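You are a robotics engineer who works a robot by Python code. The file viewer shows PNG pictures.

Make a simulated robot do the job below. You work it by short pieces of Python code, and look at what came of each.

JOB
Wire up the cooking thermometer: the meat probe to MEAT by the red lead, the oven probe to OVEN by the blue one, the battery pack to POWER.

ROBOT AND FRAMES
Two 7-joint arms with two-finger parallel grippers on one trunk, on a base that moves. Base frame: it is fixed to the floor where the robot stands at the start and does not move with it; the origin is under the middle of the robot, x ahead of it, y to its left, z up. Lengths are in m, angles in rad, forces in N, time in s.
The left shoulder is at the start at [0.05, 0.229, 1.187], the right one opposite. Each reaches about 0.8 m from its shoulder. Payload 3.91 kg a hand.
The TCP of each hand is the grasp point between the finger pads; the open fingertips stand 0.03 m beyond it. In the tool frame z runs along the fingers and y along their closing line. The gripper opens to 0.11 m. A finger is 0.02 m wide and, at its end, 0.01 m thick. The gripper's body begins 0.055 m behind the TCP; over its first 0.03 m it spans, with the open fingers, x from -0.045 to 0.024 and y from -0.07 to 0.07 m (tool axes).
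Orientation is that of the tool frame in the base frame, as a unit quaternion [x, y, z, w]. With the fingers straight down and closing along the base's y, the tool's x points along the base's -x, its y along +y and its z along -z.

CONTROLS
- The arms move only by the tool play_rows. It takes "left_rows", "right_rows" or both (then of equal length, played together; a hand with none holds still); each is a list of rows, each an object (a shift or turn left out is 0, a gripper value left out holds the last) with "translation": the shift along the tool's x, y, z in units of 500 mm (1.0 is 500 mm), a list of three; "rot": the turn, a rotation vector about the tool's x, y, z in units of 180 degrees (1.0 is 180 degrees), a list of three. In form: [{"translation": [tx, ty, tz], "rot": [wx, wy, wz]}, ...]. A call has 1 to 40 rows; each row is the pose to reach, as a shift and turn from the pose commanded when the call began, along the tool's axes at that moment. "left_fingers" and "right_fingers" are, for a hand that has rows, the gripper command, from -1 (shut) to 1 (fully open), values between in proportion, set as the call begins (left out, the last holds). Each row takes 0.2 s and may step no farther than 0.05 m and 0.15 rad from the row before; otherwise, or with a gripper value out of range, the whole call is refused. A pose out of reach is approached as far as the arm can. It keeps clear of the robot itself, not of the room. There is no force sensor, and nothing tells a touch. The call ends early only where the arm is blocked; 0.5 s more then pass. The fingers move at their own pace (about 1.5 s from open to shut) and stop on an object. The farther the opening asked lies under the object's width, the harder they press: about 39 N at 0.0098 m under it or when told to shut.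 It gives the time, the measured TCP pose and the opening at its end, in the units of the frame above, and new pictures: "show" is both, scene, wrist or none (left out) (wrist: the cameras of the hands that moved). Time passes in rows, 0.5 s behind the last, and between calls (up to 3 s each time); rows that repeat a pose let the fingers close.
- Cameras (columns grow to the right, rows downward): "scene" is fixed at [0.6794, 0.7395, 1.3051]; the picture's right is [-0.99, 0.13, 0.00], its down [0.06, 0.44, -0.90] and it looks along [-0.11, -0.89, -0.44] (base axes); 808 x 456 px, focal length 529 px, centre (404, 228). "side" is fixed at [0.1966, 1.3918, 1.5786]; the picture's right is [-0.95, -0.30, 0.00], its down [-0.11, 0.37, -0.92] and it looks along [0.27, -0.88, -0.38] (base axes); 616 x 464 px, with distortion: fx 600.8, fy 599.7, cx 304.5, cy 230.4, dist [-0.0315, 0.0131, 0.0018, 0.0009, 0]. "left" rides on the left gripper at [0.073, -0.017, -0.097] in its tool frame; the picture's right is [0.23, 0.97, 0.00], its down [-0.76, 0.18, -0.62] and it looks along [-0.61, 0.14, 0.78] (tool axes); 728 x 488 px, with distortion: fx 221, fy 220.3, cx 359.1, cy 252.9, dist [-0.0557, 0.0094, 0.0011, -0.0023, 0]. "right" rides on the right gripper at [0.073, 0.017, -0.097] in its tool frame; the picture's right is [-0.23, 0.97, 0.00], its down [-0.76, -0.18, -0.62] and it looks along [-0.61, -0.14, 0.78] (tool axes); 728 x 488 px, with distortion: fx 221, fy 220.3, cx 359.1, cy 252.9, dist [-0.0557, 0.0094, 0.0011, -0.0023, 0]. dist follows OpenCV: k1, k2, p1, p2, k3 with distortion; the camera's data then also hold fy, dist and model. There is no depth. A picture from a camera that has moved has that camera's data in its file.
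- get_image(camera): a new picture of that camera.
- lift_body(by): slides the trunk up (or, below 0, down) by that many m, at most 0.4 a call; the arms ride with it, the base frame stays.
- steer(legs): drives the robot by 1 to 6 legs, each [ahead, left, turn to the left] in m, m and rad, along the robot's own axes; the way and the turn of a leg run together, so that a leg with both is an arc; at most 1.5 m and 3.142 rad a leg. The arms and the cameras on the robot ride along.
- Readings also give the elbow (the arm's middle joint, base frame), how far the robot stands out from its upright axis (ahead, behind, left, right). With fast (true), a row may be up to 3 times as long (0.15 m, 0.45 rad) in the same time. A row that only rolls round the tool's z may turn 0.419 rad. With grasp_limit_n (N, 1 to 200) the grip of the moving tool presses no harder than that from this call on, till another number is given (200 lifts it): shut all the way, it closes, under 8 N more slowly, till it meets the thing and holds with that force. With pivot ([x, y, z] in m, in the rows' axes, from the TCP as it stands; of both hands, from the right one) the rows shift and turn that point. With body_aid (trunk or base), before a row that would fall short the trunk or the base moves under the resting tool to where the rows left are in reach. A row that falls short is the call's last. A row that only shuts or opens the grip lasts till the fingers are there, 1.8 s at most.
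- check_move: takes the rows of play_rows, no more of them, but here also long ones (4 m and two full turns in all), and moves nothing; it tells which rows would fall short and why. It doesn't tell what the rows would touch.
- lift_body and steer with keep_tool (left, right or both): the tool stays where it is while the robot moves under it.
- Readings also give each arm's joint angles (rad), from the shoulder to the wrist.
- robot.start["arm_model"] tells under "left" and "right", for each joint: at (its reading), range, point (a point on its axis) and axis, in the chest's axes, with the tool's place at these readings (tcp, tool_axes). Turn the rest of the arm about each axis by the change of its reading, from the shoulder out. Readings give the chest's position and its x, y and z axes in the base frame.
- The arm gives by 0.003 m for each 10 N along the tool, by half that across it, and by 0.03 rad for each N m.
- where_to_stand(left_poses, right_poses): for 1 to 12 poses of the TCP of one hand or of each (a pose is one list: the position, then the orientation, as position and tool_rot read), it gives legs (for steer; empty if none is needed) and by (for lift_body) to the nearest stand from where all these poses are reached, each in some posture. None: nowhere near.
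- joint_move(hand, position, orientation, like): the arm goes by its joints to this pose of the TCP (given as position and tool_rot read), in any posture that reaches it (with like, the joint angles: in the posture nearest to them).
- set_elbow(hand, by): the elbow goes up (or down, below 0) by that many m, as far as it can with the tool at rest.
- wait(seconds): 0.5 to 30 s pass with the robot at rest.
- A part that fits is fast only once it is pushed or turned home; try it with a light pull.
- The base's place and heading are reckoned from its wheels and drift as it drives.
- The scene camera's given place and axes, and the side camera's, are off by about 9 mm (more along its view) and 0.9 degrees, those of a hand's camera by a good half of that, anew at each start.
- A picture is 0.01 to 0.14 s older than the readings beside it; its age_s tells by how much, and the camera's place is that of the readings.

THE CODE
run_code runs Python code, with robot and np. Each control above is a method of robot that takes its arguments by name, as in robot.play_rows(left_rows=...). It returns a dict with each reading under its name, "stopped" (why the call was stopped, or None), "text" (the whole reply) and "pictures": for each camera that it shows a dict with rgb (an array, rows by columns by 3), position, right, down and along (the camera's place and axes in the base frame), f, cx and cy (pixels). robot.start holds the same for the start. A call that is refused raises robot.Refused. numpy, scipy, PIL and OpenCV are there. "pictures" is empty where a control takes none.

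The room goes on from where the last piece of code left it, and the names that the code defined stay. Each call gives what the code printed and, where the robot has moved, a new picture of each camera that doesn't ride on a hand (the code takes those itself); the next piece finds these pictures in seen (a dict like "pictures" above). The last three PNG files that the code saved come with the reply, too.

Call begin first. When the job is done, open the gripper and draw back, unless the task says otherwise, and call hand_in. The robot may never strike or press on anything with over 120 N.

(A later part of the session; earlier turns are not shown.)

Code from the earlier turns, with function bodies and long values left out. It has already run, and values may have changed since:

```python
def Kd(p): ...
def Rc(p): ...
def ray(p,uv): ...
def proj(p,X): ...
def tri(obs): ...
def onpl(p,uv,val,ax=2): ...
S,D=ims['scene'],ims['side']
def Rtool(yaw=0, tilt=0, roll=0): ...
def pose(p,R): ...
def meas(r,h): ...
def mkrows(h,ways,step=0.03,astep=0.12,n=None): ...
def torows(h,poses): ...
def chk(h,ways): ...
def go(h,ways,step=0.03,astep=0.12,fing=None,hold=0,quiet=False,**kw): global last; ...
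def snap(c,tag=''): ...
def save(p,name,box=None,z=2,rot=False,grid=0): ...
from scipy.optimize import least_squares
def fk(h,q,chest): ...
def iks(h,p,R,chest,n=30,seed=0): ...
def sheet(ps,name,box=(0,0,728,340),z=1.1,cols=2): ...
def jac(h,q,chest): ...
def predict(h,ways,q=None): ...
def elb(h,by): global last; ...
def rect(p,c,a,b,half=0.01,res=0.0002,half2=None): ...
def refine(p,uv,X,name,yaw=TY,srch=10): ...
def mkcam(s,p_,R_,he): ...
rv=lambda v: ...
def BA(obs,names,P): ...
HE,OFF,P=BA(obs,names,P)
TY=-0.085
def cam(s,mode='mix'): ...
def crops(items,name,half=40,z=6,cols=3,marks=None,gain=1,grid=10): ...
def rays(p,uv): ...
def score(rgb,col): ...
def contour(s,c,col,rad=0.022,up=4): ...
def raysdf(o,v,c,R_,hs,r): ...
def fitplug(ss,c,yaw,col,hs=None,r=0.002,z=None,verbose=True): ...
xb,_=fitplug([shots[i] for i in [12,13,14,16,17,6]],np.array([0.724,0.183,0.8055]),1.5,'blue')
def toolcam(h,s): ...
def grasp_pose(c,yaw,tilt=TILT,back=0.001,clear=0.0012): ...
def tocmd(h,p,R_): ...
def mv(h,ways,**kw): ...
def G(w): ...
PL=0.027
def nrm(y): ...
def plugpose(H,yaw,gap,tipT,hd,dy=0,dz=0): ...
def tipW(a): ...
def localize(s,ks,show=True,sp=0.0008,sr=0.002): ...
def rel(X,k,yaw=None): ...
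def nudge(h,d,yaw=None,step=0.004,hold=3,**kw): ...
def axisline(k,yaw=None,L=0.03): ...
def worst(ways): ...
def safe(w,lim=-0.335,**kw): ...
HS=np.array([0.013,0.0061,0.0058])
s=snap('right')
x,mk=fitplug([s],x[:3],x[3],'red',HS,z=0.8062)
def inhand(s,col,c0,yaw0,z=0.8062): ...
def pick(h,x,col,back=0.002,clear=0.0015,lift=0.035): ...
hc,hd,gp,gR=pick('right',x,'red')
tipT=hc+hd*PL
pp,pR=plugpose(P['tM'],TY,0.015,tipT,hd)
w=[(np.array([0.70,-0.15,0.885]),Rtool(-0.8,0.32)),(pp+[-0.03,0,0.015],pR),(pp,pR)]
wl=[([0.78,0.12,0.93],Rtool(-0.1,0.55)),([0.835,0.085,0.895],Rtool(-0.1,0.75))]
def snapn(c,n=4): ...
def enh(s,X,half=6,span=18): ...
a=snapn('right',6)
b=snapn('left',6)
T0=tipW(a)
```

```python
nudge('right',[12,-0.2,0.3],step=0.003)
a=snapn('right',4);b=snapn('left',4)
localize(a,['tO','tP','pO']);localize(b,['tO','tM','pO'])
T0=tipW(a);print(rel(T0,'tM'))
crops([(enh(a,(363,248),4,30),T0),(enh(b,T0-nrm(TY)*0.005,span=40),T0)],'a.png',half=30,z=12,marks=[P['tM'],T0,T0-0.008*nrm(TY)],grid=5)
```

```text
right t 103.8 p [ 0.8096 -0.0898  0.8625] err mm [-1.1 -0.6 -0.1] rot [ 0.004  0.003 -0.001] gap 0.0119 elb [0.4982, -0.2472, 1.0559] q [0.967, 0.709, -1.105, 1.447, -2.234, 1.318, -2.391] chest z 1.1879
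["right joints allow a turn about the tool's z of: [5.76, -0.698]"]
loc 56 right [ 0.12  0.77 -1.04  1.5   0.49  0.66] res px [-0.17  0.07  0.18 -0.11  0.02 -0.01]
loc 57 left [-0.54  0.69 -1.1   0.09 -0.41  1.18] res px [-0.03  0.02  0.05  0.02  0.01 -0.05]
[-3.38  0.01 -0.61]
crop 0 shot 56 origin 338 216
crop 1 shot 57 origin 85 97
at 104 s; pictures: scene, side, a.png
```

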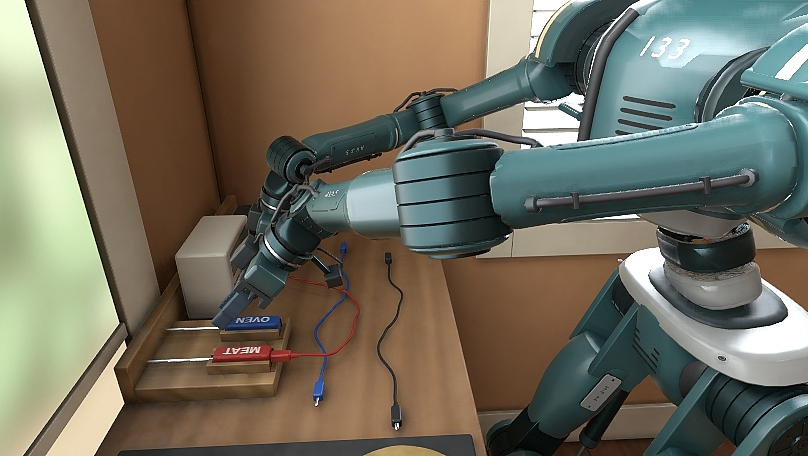

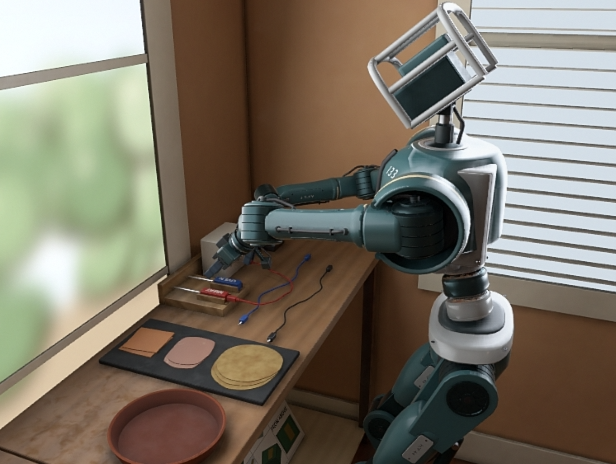

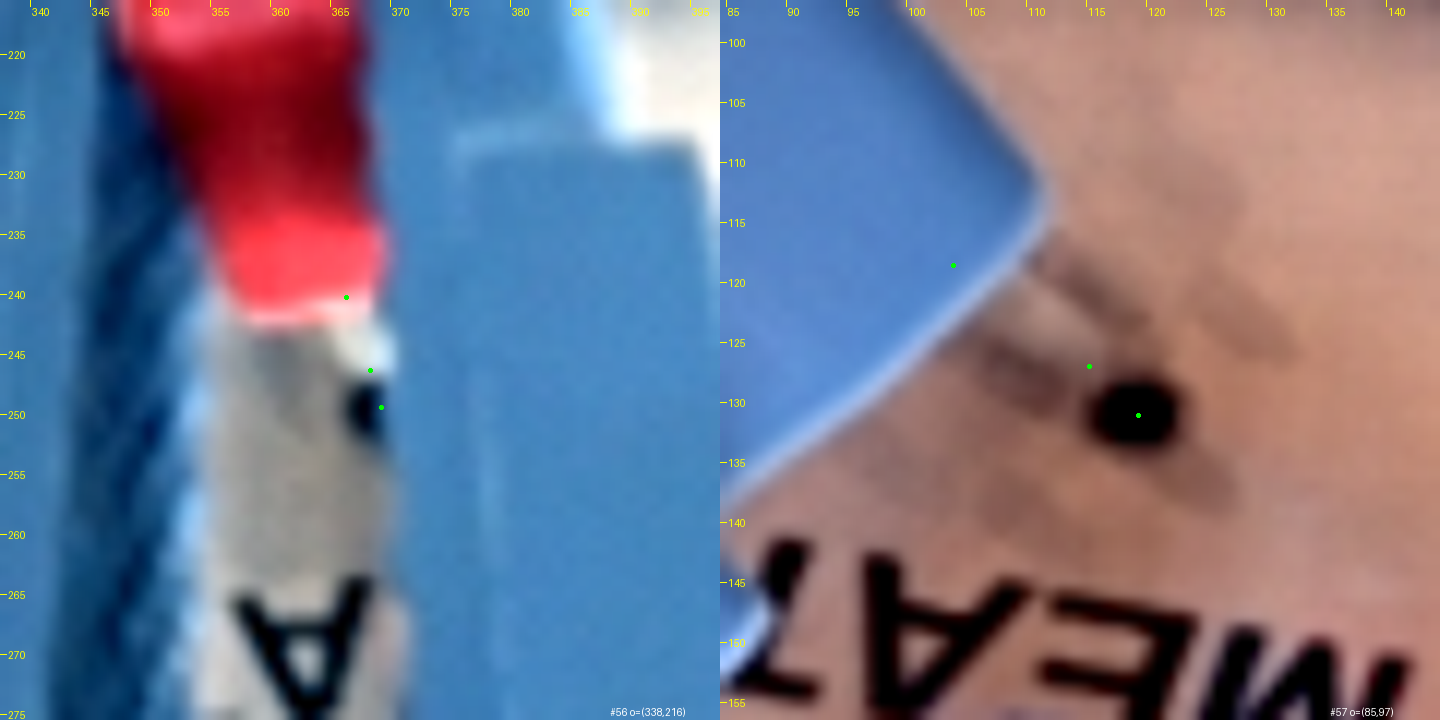

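```python
def depth(h,k,ks,T=None):
    a=snap(h);localize(a,ks,False);p_,R_=cam(a)['tool'];print('   tip',rel(p_+R_@(tipT if T is None else T),k),{k:np.round(v,2) for k,v in a['obs'].items()});return a
log=[]
for d in [[5,0,0.2],[4,0,0]]:
    nudge('right',d,step=0.0015)
    log.append((depth('right','tM',['tO','tP']),snapn('left',3)))
crops([(a,(365,245)) for a,b in log]+[(b,(115,128)) for a,b in log],'a.png',half=30,z=8,cols=4,gain=1.6)
```

```text
right t 105.3 p [ 0.8158 -0.0899  0.8626] err mm [ 0.1 -0.3 -0.2] rot [ 0.003  0.001 -0.004] gap 0.0117 elb [0.5019, -0.2467, 1.0547] q [0.976, 0.696, -1.105, 1.419, -2.232, 1.314, -2.405] chest z 1.1879
["right joints allow a turn about the tool's z of: [5.76, -0.698]"]
   tip [ 1.56 -0.2   0.07] {'tO': array([430.45, 233.27]), 'tP': array([310.41, 256.16])}
right t 106.6 p [ 0.8184 -0.0884  0.8632] err mm [-1.3  1.6  0.4] rot [ 0.003  0.003 -0.004] gap 0.0117 elb [0.5017, -0.2412, 1.0547] q [0.981, 0.688, -1.105, 1.403, -2.229, 1.314, -2.414] chest z 1.1879
["right joints allow a turn about the tool's z of: [5.76, -0.698]"]
   tip [ 4.27 -0.36  0.38] {'tO': array([430.75, 230.66]), 'tP': array([309.27, 253.93])}
crop 0 shot 58 origin 335 215
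crop 1 shot 60 origin 335 215
crop 2 shot 59 origin 85 98
crop 3 shot 61 origin 85 98
at 107 s; pictures: scene, side, a.png
```

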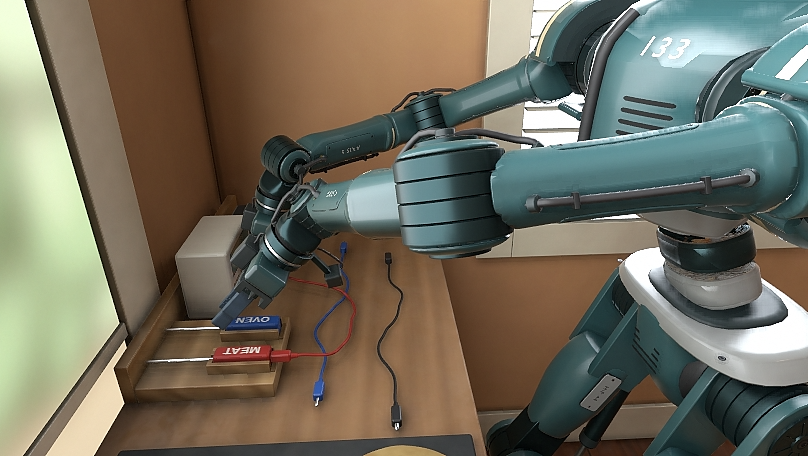

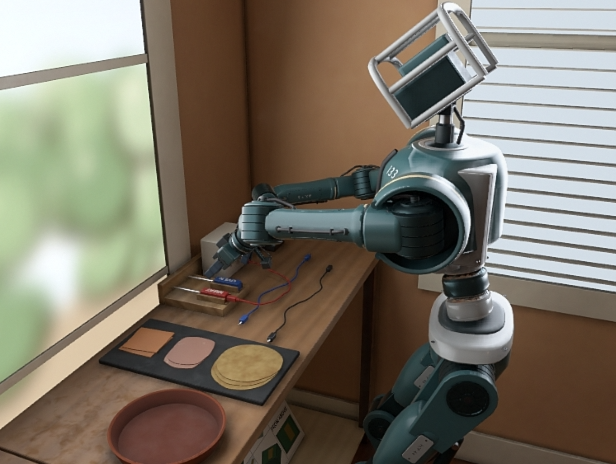

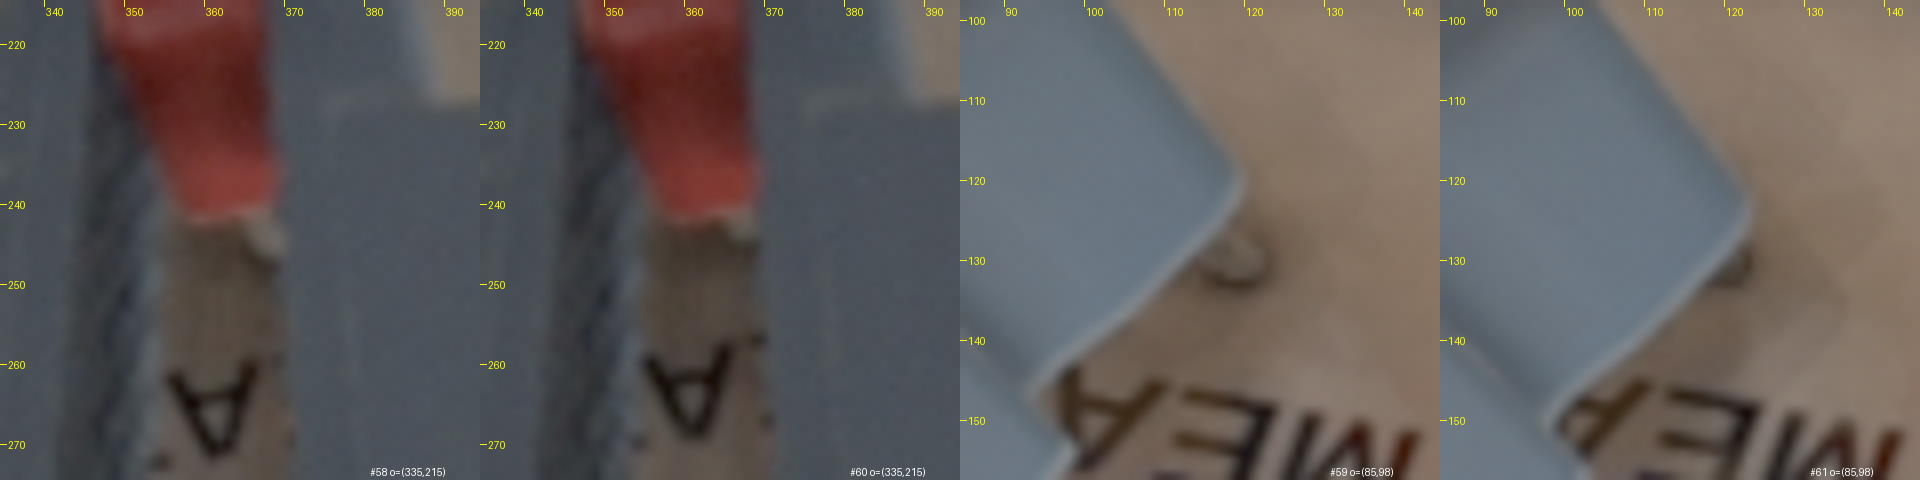

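```python
def watch(c,ks):
    b=snap(c);C=cam(b);print('   obs',{k:np.round(refine(C,proj(C,P[k])[0],P[k],k,srch=22)[0],2) for k in ks});return b
watch('left',['tO','pO'])
log=[]
for d in [4,4,3,2]:
    nudge('right',[d,0,0],step=0.0015)
    log.append((depth('right','tM',['tO','tP']),watch('left',['tO','pO'])))
crops([(a,(365,245)) for a,b in log]+[(b,(125,135)) for a,b in log],'a.png',half=40,z=5,cols=4,gain=1.6)
```

```text
obs {'tO': array([187.02, 144.19]), 'pO': array([335.98,  73.92])}
right t 107.9 p [ 0.823  -0.0896  0.8625] err mm [-0.7  0.7 -0.3] rot [ 0.003  0.003 -0.004] gap 0.0117 elb [0.5056, -0.2391, 1.0553] q [0.988, 0.679, -1.105, 1.382, -2.225, 1.311, -2.426] chest z 1.188
["right joints allow a turn about the tool's z of: [5.76, -0.698]"]
   tip [ 7.96 -0.4   0.28] {'tO': array([431.01, 227.57]), 'tP': array([307.37, 251.46])}
   obs {'tO': array([187.22, 144.12]), 'pO': array([336.06,  73.95])}
right t 109.2 p [ 0.8242 -0.0902  0.8633] err mm [-3.4  0.5  0.5] rot [ 0.003  0.007 -0.002] gap 0.0117 elb [0.5066, -0.2365, 1.0587] q [0.993, 0.67, -1.107, 1.365, -2.22, 1.312, -2.435] chest z 1.188
["right joints allow a turn about the tool's z of: [5.76, -0.524]"]
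   tip [ 9.64 -0.41  0.24] {'tO': array([431.11, 226.14]), 'tP': array([306.49, 250.3 ])}
   obs {'tO': array([187.86, 144.32]), 'pO': array([336.13,  73.96])}
right t 110.3 p [ 0.8269 -0.0893  0.8627] err mm [-3.7  1.6 -0.1] rot [0.004 0.007 0.001] gap 0.0117 elb [0.5101, -0.2372, 1.0557] q [0.998, 0.663, -1.107, 1.349, -2.218, 1.309, -2.442] chest z 1.188
["right joints allow a turn about the tool's z of: [5.76, -0.524]"]
   tip [11.15 -0.38 -0.18] {'tO': array([431.24, 225.05]), 'tP': array([305.68, 249.86])}
   obs {'tO': array([189.41, 145.69]), 'pO': array([336.  ,  73.86])}
right t 111.4 p [ 0.8291 -0.0901  0.8628] err mm [-3.5  1.  -0. ] rot [ 0.003  0.007 -0.002] gap 0.0117 elb [0.5123, -0.2354, 1.0587] q [1.002, 0.658, -1.107, 1.339, -2.217, 1.309, -2.447] chest z 1.188
["right joints allow a turn about the tool's z of: [5.76, -0.524]"]
   tip [13.06 -0.29 -1.56] {'tO': array([431.54, 223.88]), 'tP': array([304.45, 251.07])}
   obs {'tO': array([189.57, 145.8 ]), 'pO': array([336.07,  73.84])}
crop 0 shot 63 origin 325 205
crop 1 shot 65 origin 325 205
crop 2 shot 67 origin 325 205
crop 3 shot 69 origin 325 205
crop 4 shot 64 origin 85 95
crop 5 shot 66 origin 85 95
crop 6 shot 68 origin 85 95
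crop 7 shot 70 origin 85 95
at 111 s; pictures: scene, side, a.png
```

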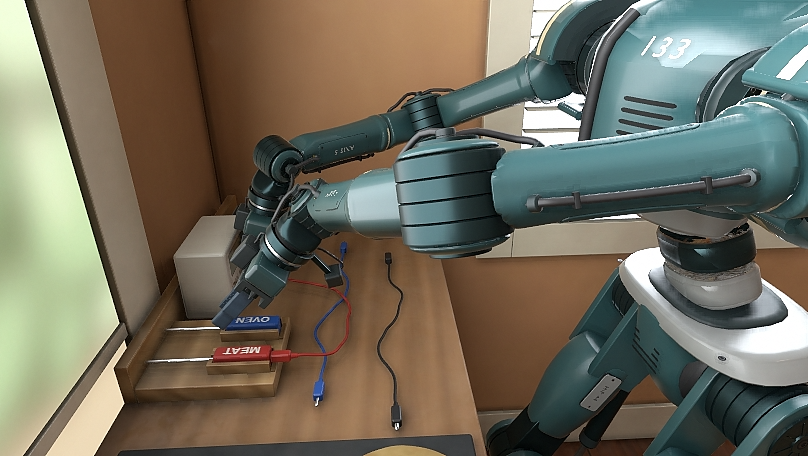

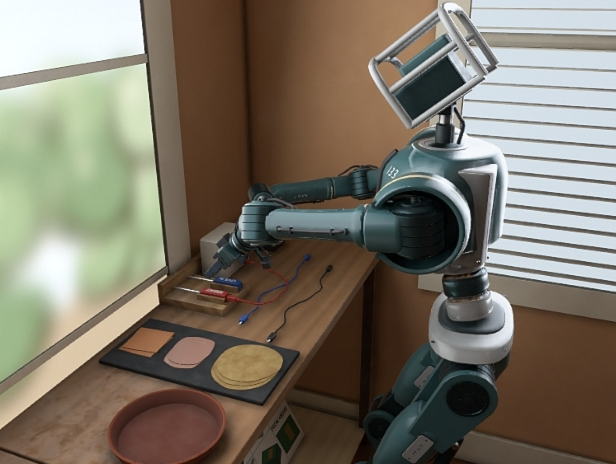

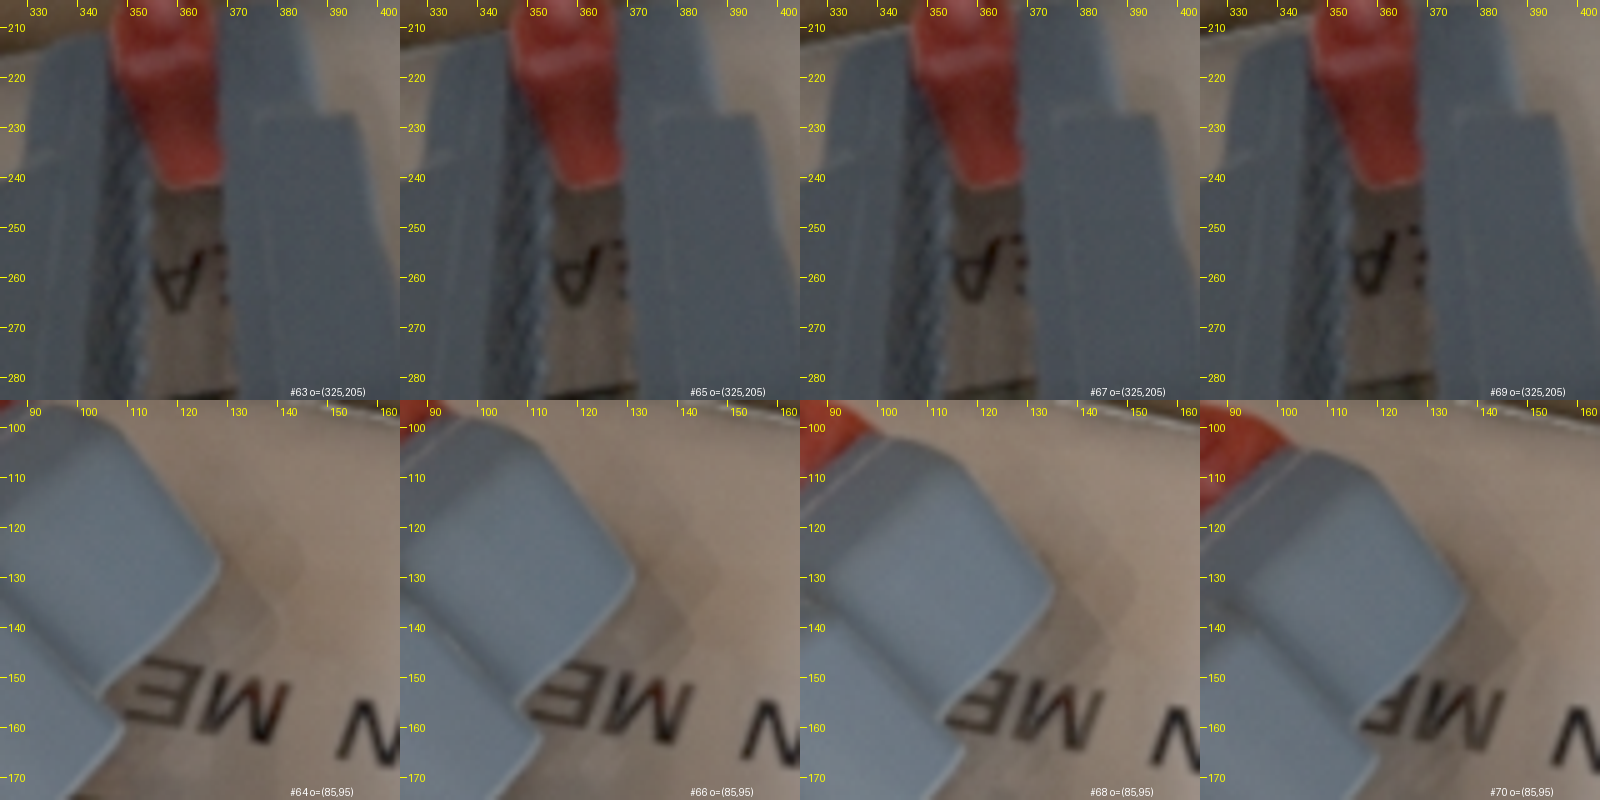

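```python
def track(s,k,uv,X=None):
    C=cam(s);return refine(C,uv,P[k] if X is None else X,k,srch=14)[0]
uO=np.array([431.54,223.88]);uP=np.array([304.8,248.5]);vO=np.array([189.57,145.8])
log=[]
for d in [2,2,1.5]:
    nudge('right',[d,0,0],step=0.001)
    a=snapn('right',2);b=snap('left');uO=track(a,'tO',uO);uP=track(a,'tP',uP);vO=track(b,'tO',vO);print('   ',uO,uP,vO);log.append((a,b))
crops([(a,(365,245)) for a,b in log]+[(b,(125,135)) for a,b in log],'a.png',half=40,z=5,cols=3,gain=1.6)
```

```text
right t 112.5 p [ 0.8316 -0.0913  0.863 ] err mm [-3.  -0.   0.2] rot [ 0.003  0.007 -0.002] gap 0.0117 elb [0.5091, -0.2298, 1.0584] q [1.005, 0.653, -1.107, 1.326, -2.217, 1.306, -2.452] chest z 1.188
["right joints allow a turn about the tool's z of: [5.76, -0.524]"]
    [431.3858 222.04  ] [304.0935 247.174 ] [190.0663 146.4024]
right t 113.6 p [ 0.8345 -0.0911  0.8627] err mm [-2.1  0.3 -0.1] rot [ 0.003  0.007 -0.002] gap 0.0117 elb [0.5132, -0.2313, 1.0582] q [1.009, 0.646, -1.107, 1.311, -2.215, 1.302, -2.461] chest z 1.188
["right joints allow a turn about the tool's z of: [5.76, -0.524]"]
    [431.4083 221.9948] [304.0996 247.2065] [192.5337 149.3078]
right t 114.7 p [ 0.8348 -0.091   0.8628] err mm [-3.3  0.6 -0. ] rot [ 0.003  0.007 -0.002] gap 0.0117 elb [0.5149, -0.2292, 1.058] q [1.011, 0.644, -1.108, 1.307, -2.215, 1.304, -2.463] chest z 1.188
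["right joints allow a turn about the tool's z of: [5.76, -0.524]"]
    [431.4139 222.0553] [304.0714 247.1186] [193.2227 149.5823]
crop 0 shot 71 origin 325 205
crop 1 shot 73 origin 325 205
crop 2 shot 75 origin 325 205
crop 3 shot 72 origin 85 95
crop 4 shot 74 origin 85 95
crop 5 shot 76 origin 85 95
at 115 s; pictures: scene, side, a.png
```

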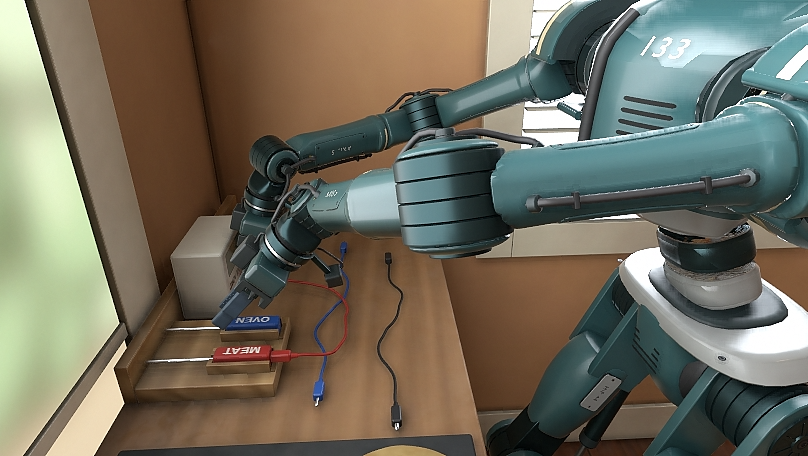

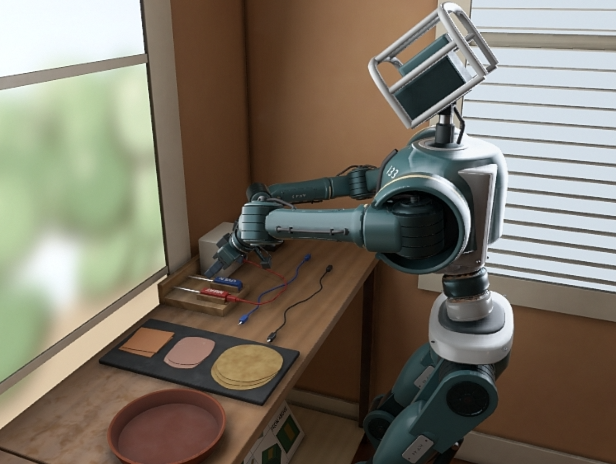

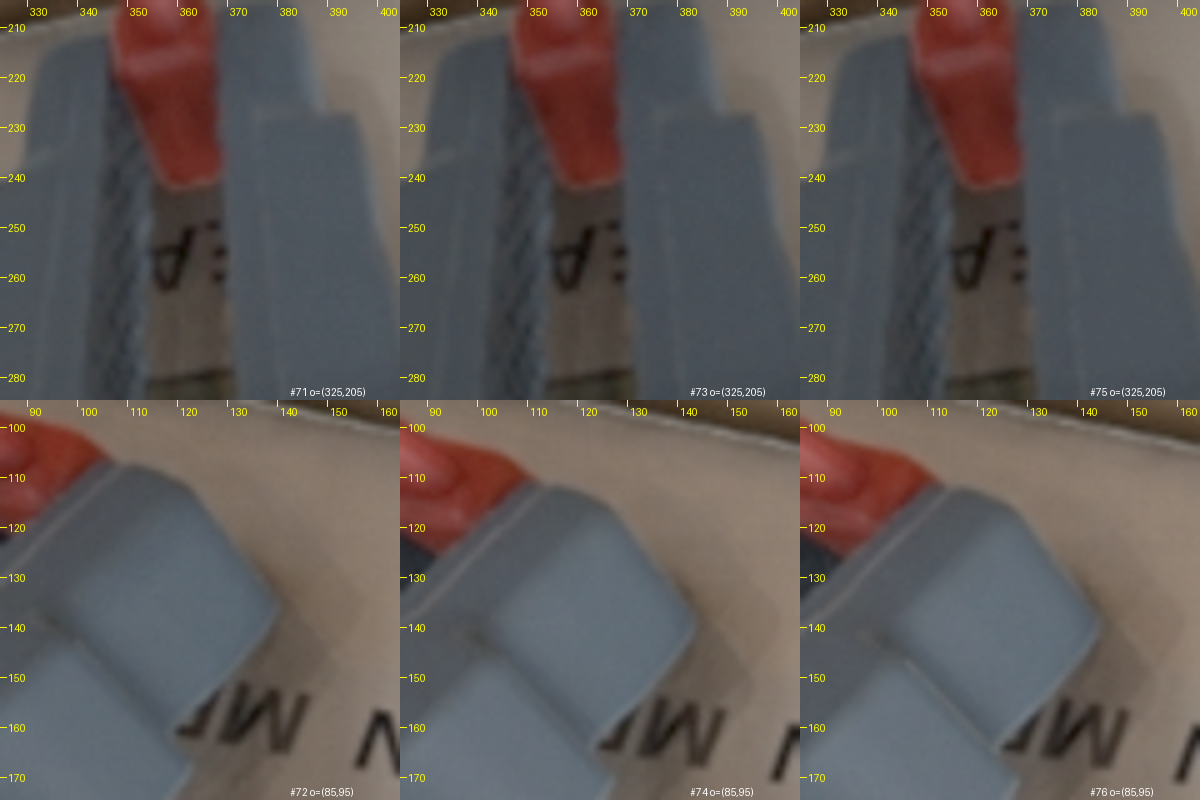

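```python
log=[]
for d in [-4,-2.5,-1.5]:
    nudge('right',[d,0,0],step=0.001)
    a=snapn('right',2);b=snap('left');uO=track(a,'tO',uO);uP=track(a,'tP',uP);vO=track(b,'tO',vO);print('   ',uO,uP,vO);log.append(snap('scene'))
crops([(s,(215,270)) for s in [S]+log],'a.png',half=60,z=4,cols=4)
```

```text
right t 116.2 p [ 0.8345 -0.091   0.8625] err mm [ 0.4  0.2 -0.3] rot [ 0.005  0.001 -0.003] gap 0.0117 elb [0.5116, -0.2312, 1.0577] q [1.007, 0.651, -1.108, 1.321, -2.222, 1.297, -2.454] chest z 1.1883
["right joints allow a turn about the tool's z of: [5.76, -0.524]"]
    [431.431  222.0474] [304.0998 247.2569] [192.3129 149.7675]
right t 117.5 p [ 0.833  -0.0911  0.8619] err mm [ 1.4 -0.1 -0.9] rot [ 0.002 -0.005 -0.004] gap 0.0117 elb [0.5083, -0.235, 1.0592] q [1.002, 0.658, -1.108, 1.335, -2.225, 1.297, -2.445] chest z 1.1883
["right joints allow a turn about the tool's z of: [5.76, -0.524]"]
    [431.4114 221.9917] [304.1526 247.4185] [190.62   148.1937]
right t 118.6 p [ 0.831  -0.091   0.8619] err mm [ 0.9 -0.1 -0.9] rot [ 0.002 -0.005 -0.004] gap 0.0117 elb [0.5124, -0.2354, 1.0582] q [1.0, 0.661, -1.108, 1.342, -2.224, 1.299, -2.443] chest z 1.1883
["right joints allow a turn about the tool's z of: [5.76, -0.524]"]
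    [431.4281 221.9984] [304.1741 247.4398] [189.681  147.1673]
crop 0 shot None origin 155 210
crop 1 shot 79 origin 155 210
crop 2 shot 82 origin 155 210
crop 3 shot 85 origin 155 210
at 119 s; pictures: scene, side, a.png
```

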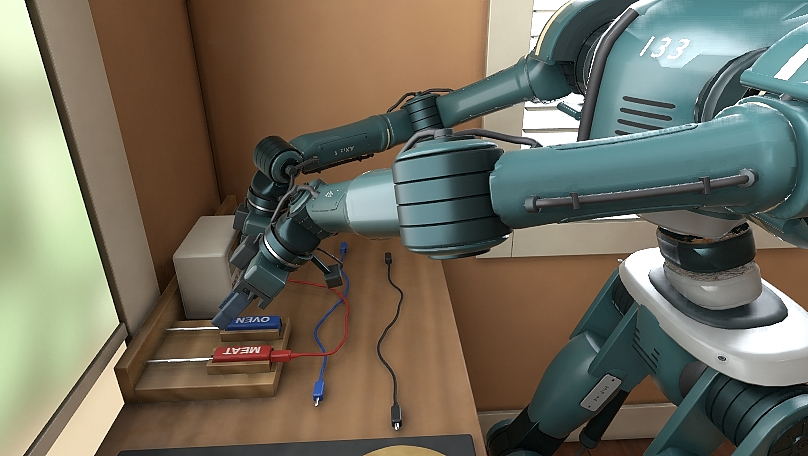

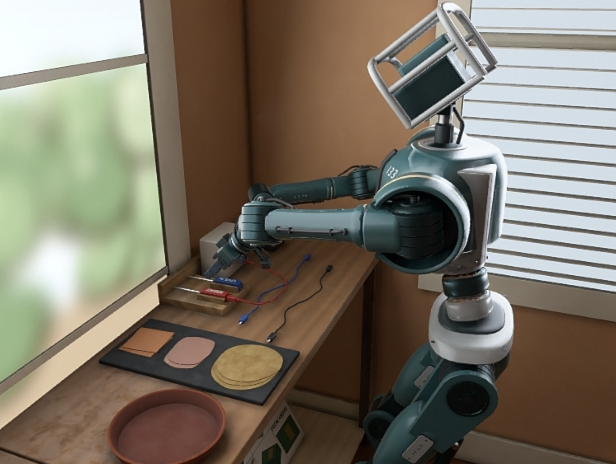

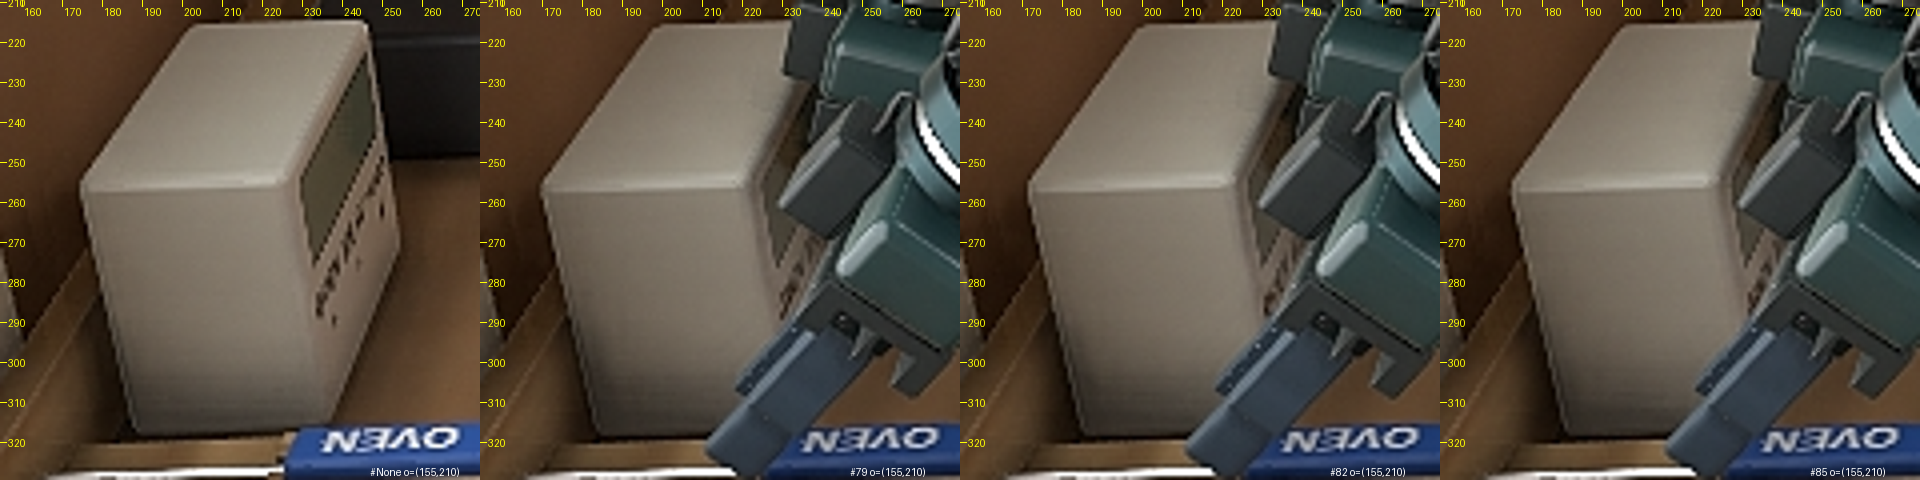

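```python
nudge('right',[1,0,0],hold=1)
nudge('right',[0,0,0],fing=G(0.028),hold=3)
nudge('right',[-10,0,32],step=0.01,hold=0)
safe([([0.76,-0.11,0.93],Rtool(TY,0.35))],hold=2)
a=snapn('right',2);b=snapn('left',2)
save(a,'a.png',(0,0,728,340),z=2,rot=True);save(b,'b.png',(0,0,728,340),z=2,rot=True)
```

```text
right t 119.1 p [ 0.831  -0.091   0.8619] err mm [-0.1 -0.  -0.9] rot [ 0.002 -0.003 -0.004] gap 0.0117 elb [0.5124, -0.2354, 1.0582] q [1.0, 0.661, -1.108, 1.342, -2.224, 1.299, -2.443] chest z 1.1883
["right joints allow a turn about the tool's z of: [5.76, -0.524]"]
right t 120.3 p [ 0.8301 -0.0915  0.8619] err mm [-1.  -0.5 -0.9] rot [ 0.002 -0.003 -0.004] gap 0.0275 elb [0.5115, -0.2349, 1.0571] q [1.0, 0.661, -1.108, 1.342, -2.225, 1.297, -2.442] chest z 1.1883
["right joints allow a turn about the tool's z of: [5.76, -0.524]"]
right t 121.7 p [ 0.8204 -0.0896  0.8949] err mm [-0.8  0.5  0.1] rot [ 0.002 -0.005 -0.004] gap 0.0275 elb [0.5034, -0.2468, 1.0699] q [1.031, 0.705, -1.096, 1.442, -2.197, 1.372, -2.409] chest z 1.1883
["right joints allow a turn about the tool's z of: [5.76, -0.698]"]
worst elbow y -0.305
right t 123.1 p [ 0.7603 -0.1105  0.9308] err mm [ 0.1 -0.1  0.2] rot [ 0.003 -0.     0.   ] gap 0.0275 elb [0.4605, -0.2932, 1.0857] q [0.958, 0.913, -1.023, 1.778, -2.171, 1.443, -2.307] chest z 1.1907
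["right joints allow a turn about the tool's z of: [5.934, -0.698]"]
   right side y -0.365
at 123 s; pictures: scene, side, a.png, b.png
```

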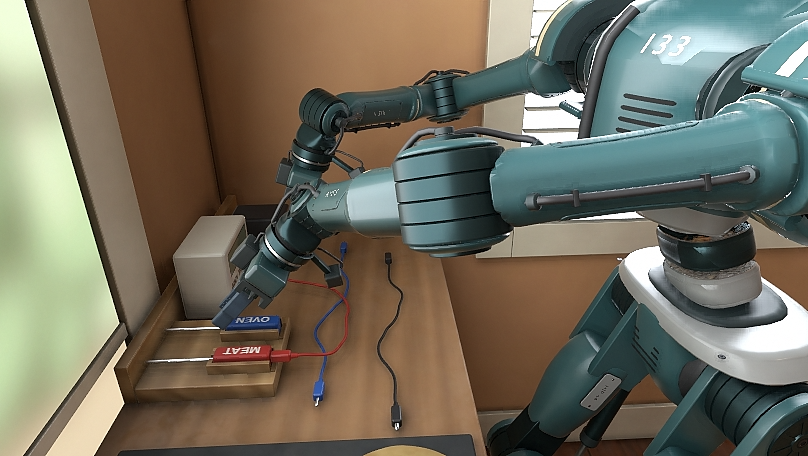

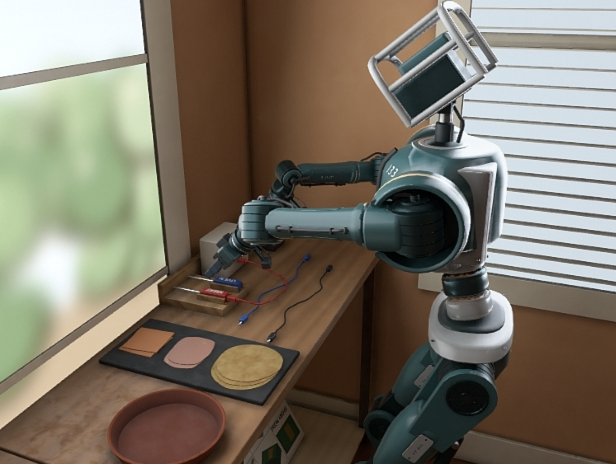

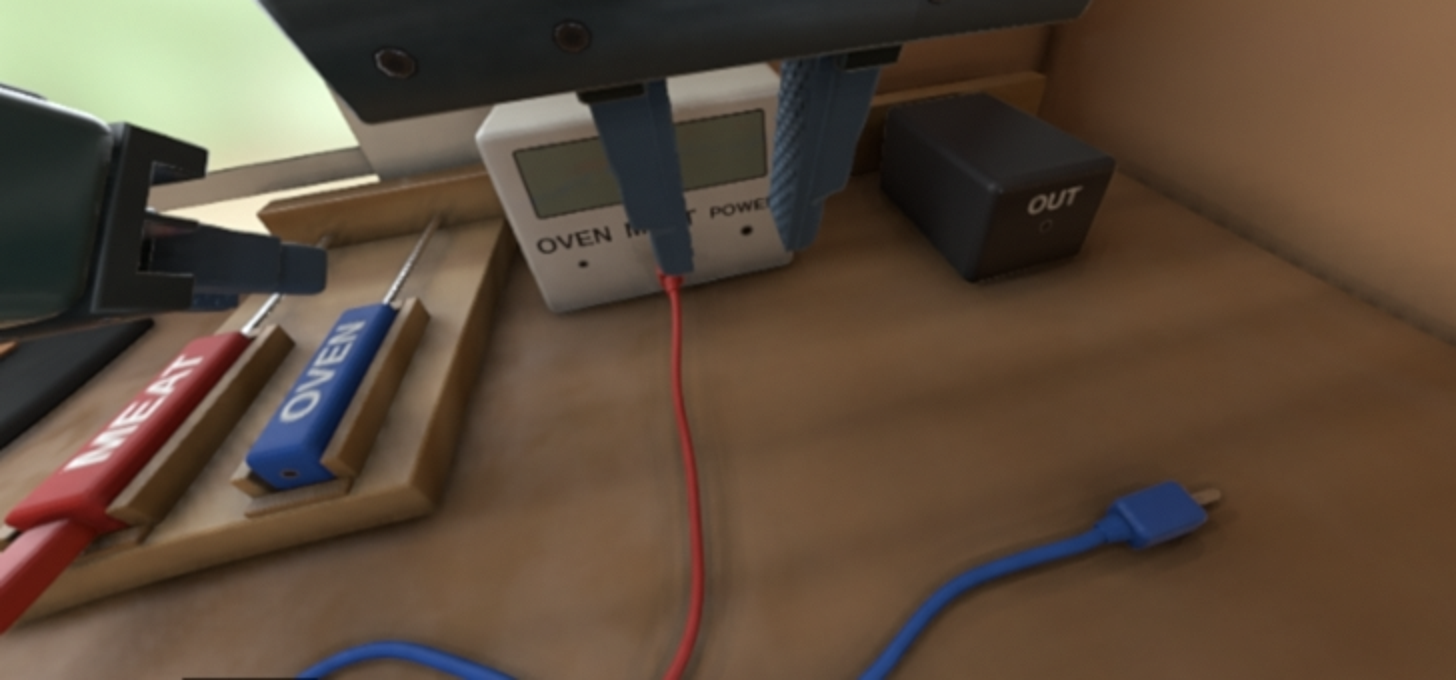

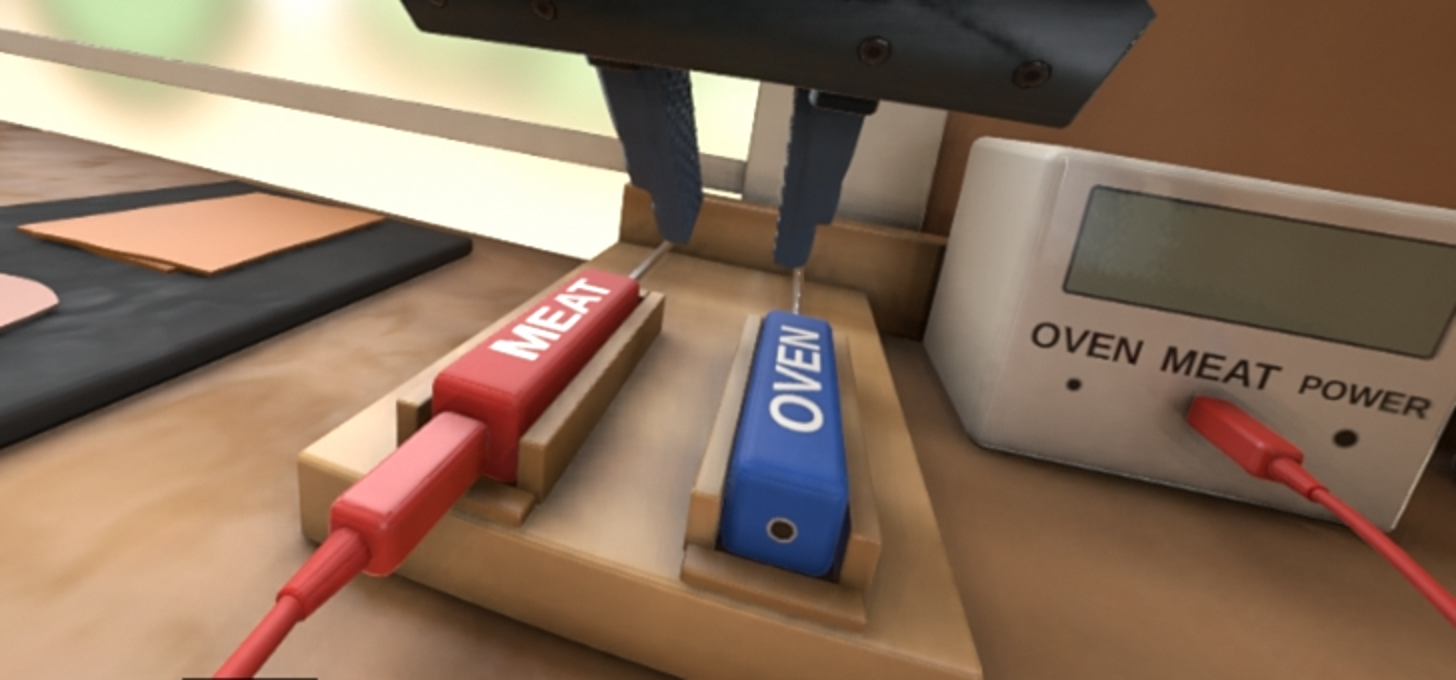

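```python
P0={k:v.copy() for k,v in P.items()}
def refit_therm(views,ks=('tO','tP')):
    # views: list of (shot, fixed sockets); thermometer has x,y,yaw free
    data=[]
    for s,fx in views:
        s.pop('ba',None);C=cam(s);o={k:refine(C,proj(C,P[k])[0],P[k],k,srch=18)[0] for k in list(fx)+list(ks)};data.append((s,C['tool'],o))
    def Q(x): return {k:(P0['tM']+[x[0],x[1],0]+rv([0,0,x[2]])@(P0[k]-P0['tM']) if k[0]=='t' else P[k]) for k in P}
    def f(x):
        q=Q(x);r=[x[:2]/.01,[x[2]/.05]]
        for i,(s,(p0,R0),o) in enumerate(data):
            d=x[3+6*i:9+6*i];c=mkcam(s,p0+d[:3],rv(d[3:])@R0,HE[s['cam']]);r+=[d[:3]/.0008,d[3:]/.002,(proj(c,[q[k] for k in o])-np.array(list(o.values()))).ravel()/.2]
        return np.concatenate(r)
    r=least_squares(f,np.zeros(3+6*len(data)),x_scale=1e-3);print('therm shift',r.x[:3],'cost',r.cost.round(1));P.update(Q(r.x));return TY+r.x[2]
for k in ['tO','tM','tP']: P[k]=P0[k]+nrm(TY)*0.004
TT=refit_therm([(a,['pO','bat']),(b,['pO'])]);print(P,TT)
mv('left',[([0.79,0.13,0.94],Rtool(-0.1,0.55)),([0.70,0.12,0.99],Rtool(TY,0.1))],hold=2)
c=snap('left');save(c,'a.png',(0,0,728,340),z=2,rot=True)
save(snap('scene'),'b.png',(160,200,460,440),4)
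```

```text
therm shift [0.0038 0.0001 0.0043] cost 3.7
{'tO': array([ 0.858 , -0.0455,  0.8351]), 'tM': array([ 0.8545, -0.0913,  0.835 ]), 'tP': array([ 0.8507, -0.137 ,  0.835 ]), 'pO': array([0.7803, 0.0643, 0.8358]), 'pM': array([0.7865, 0.1336, 0.8358]), 'bat': array([ 0.79  , -0.2882,  0.8349])} -0.08066742031924405
left t 125.1 p [0.6993 0.1212 0.9911] err mm [-1.   1.4  2. ] rot [ 0.    -0.004  0.001] gap 0.0278 elb [0.6032, 0.4096, 1.2128] q [1.651, 0.098, -1.703, 1.475, 1.564, -1.426, 1.295] chest z 1.1912
["left joints allow a turn about the tool's z of: [4.189, -1.92]"]
at 125 s; pictures: scene, side, a.png, b.png
```

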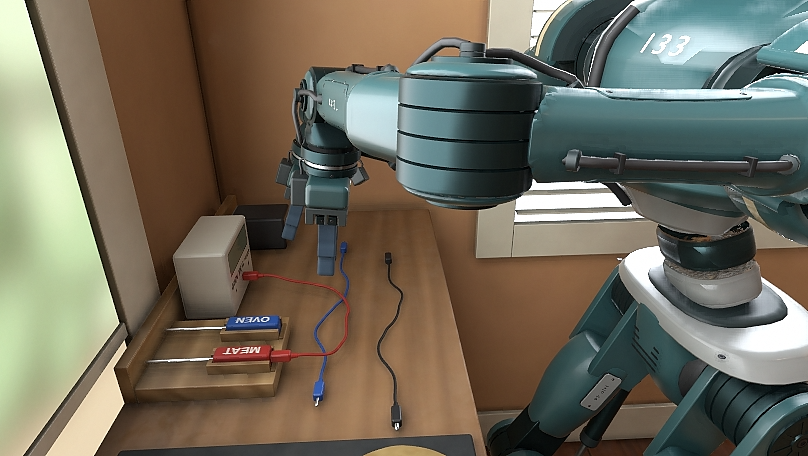

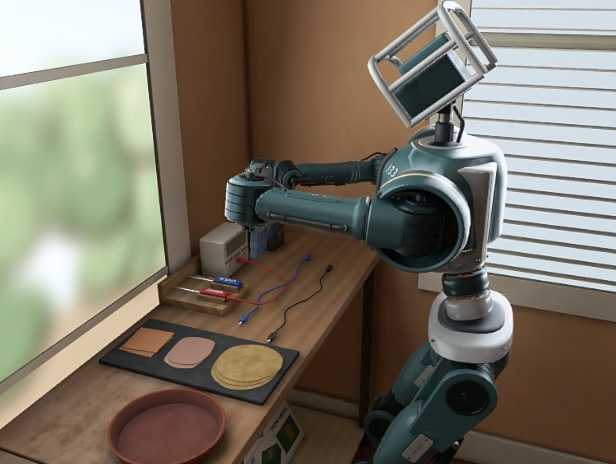

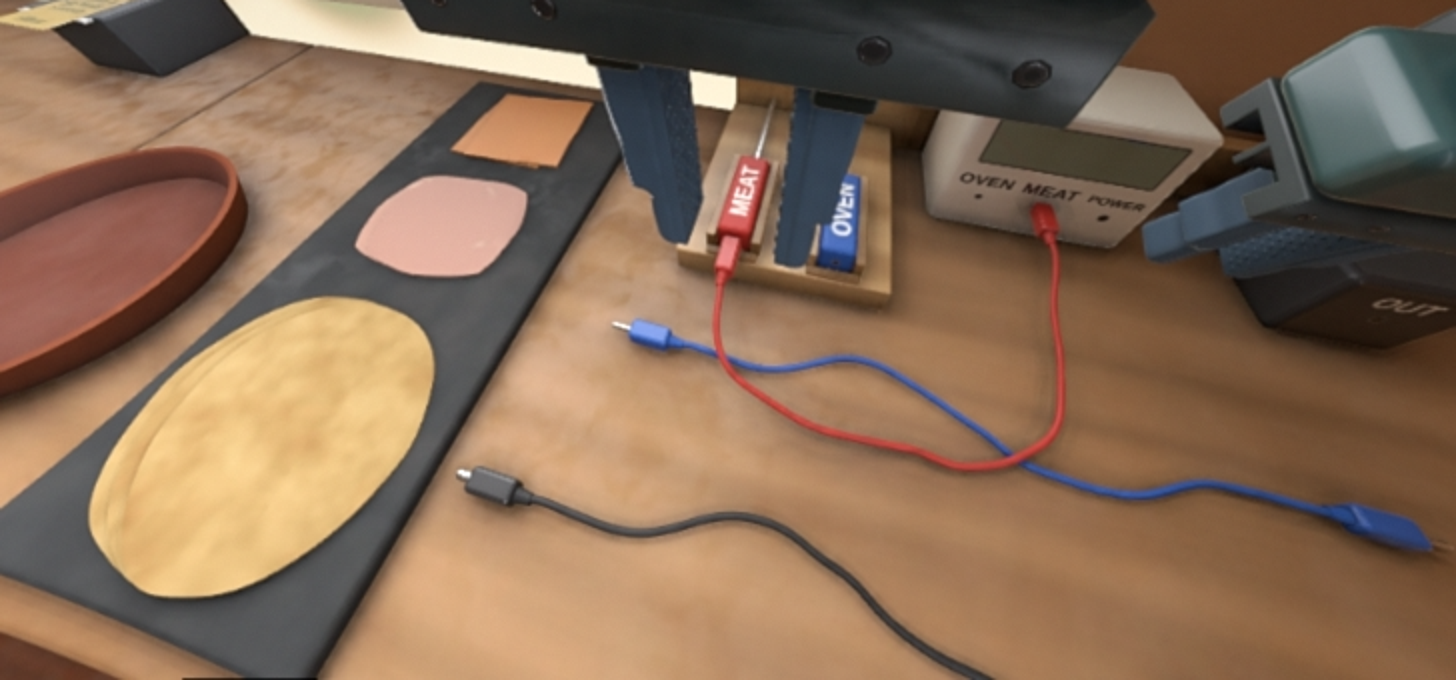

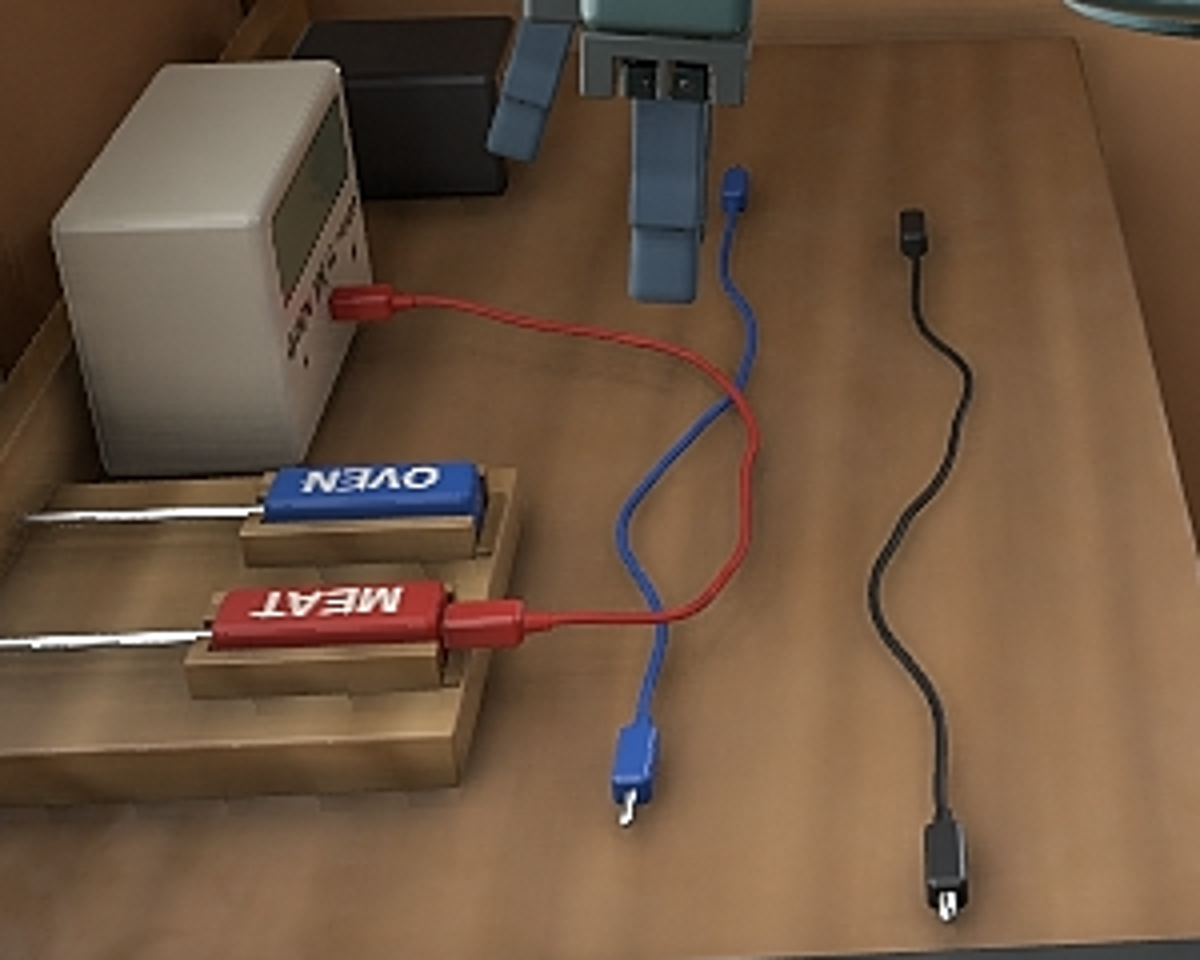

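```python
x,_=fitplug([c],xb[:3],xb[3],'blue',HS,z=0.8062)
gp,gR=grasp_pose(xb[:3],xb[3],back=0.002)
w=[(gp+[-0.01,0,0.08],gR),(gp+[0,0,0.022],gR)]
print(chk('left',w));mv('left',w,fing=G(0.032),hold=3)
s=snap('left');x,mk=fitplug([s],xb[:3],xb[3],'blue',HS,z=0.8062)
crops([(s,x[:3])],'a.png',half=70,z=6,marks=mk)
```

```text
blue c [0.7251 0.1772 0.8062] yaw 1.448 size mm [26.  12.3 11.6] rms mm 0.24 [np.int64(22)]
every row is in reach
left t 128.8 p [0.7235 0.1672 0.8548] err mm [-1.2 -0.6  0.8] rot [0.001 0.    0.002] gap 0.0319 elb [0.5976, 0.3645, 1.1391] q [1.429, -0.061, -1.913, 1.11, 1.436, -1.497, 2.677] chest z 1.1912
["left joints allow a turn about the tool's z of: [5.585, -0.349]"]
blue c [0.7242 0.1767 0.8062] yaw 1.438 size mm [26.  12.1 11.6] rms mm 0.19 [np.int64(34)]
crop 0 shot 90 origin 291 134
at 129 s; pictures: scene, side, a.png
```

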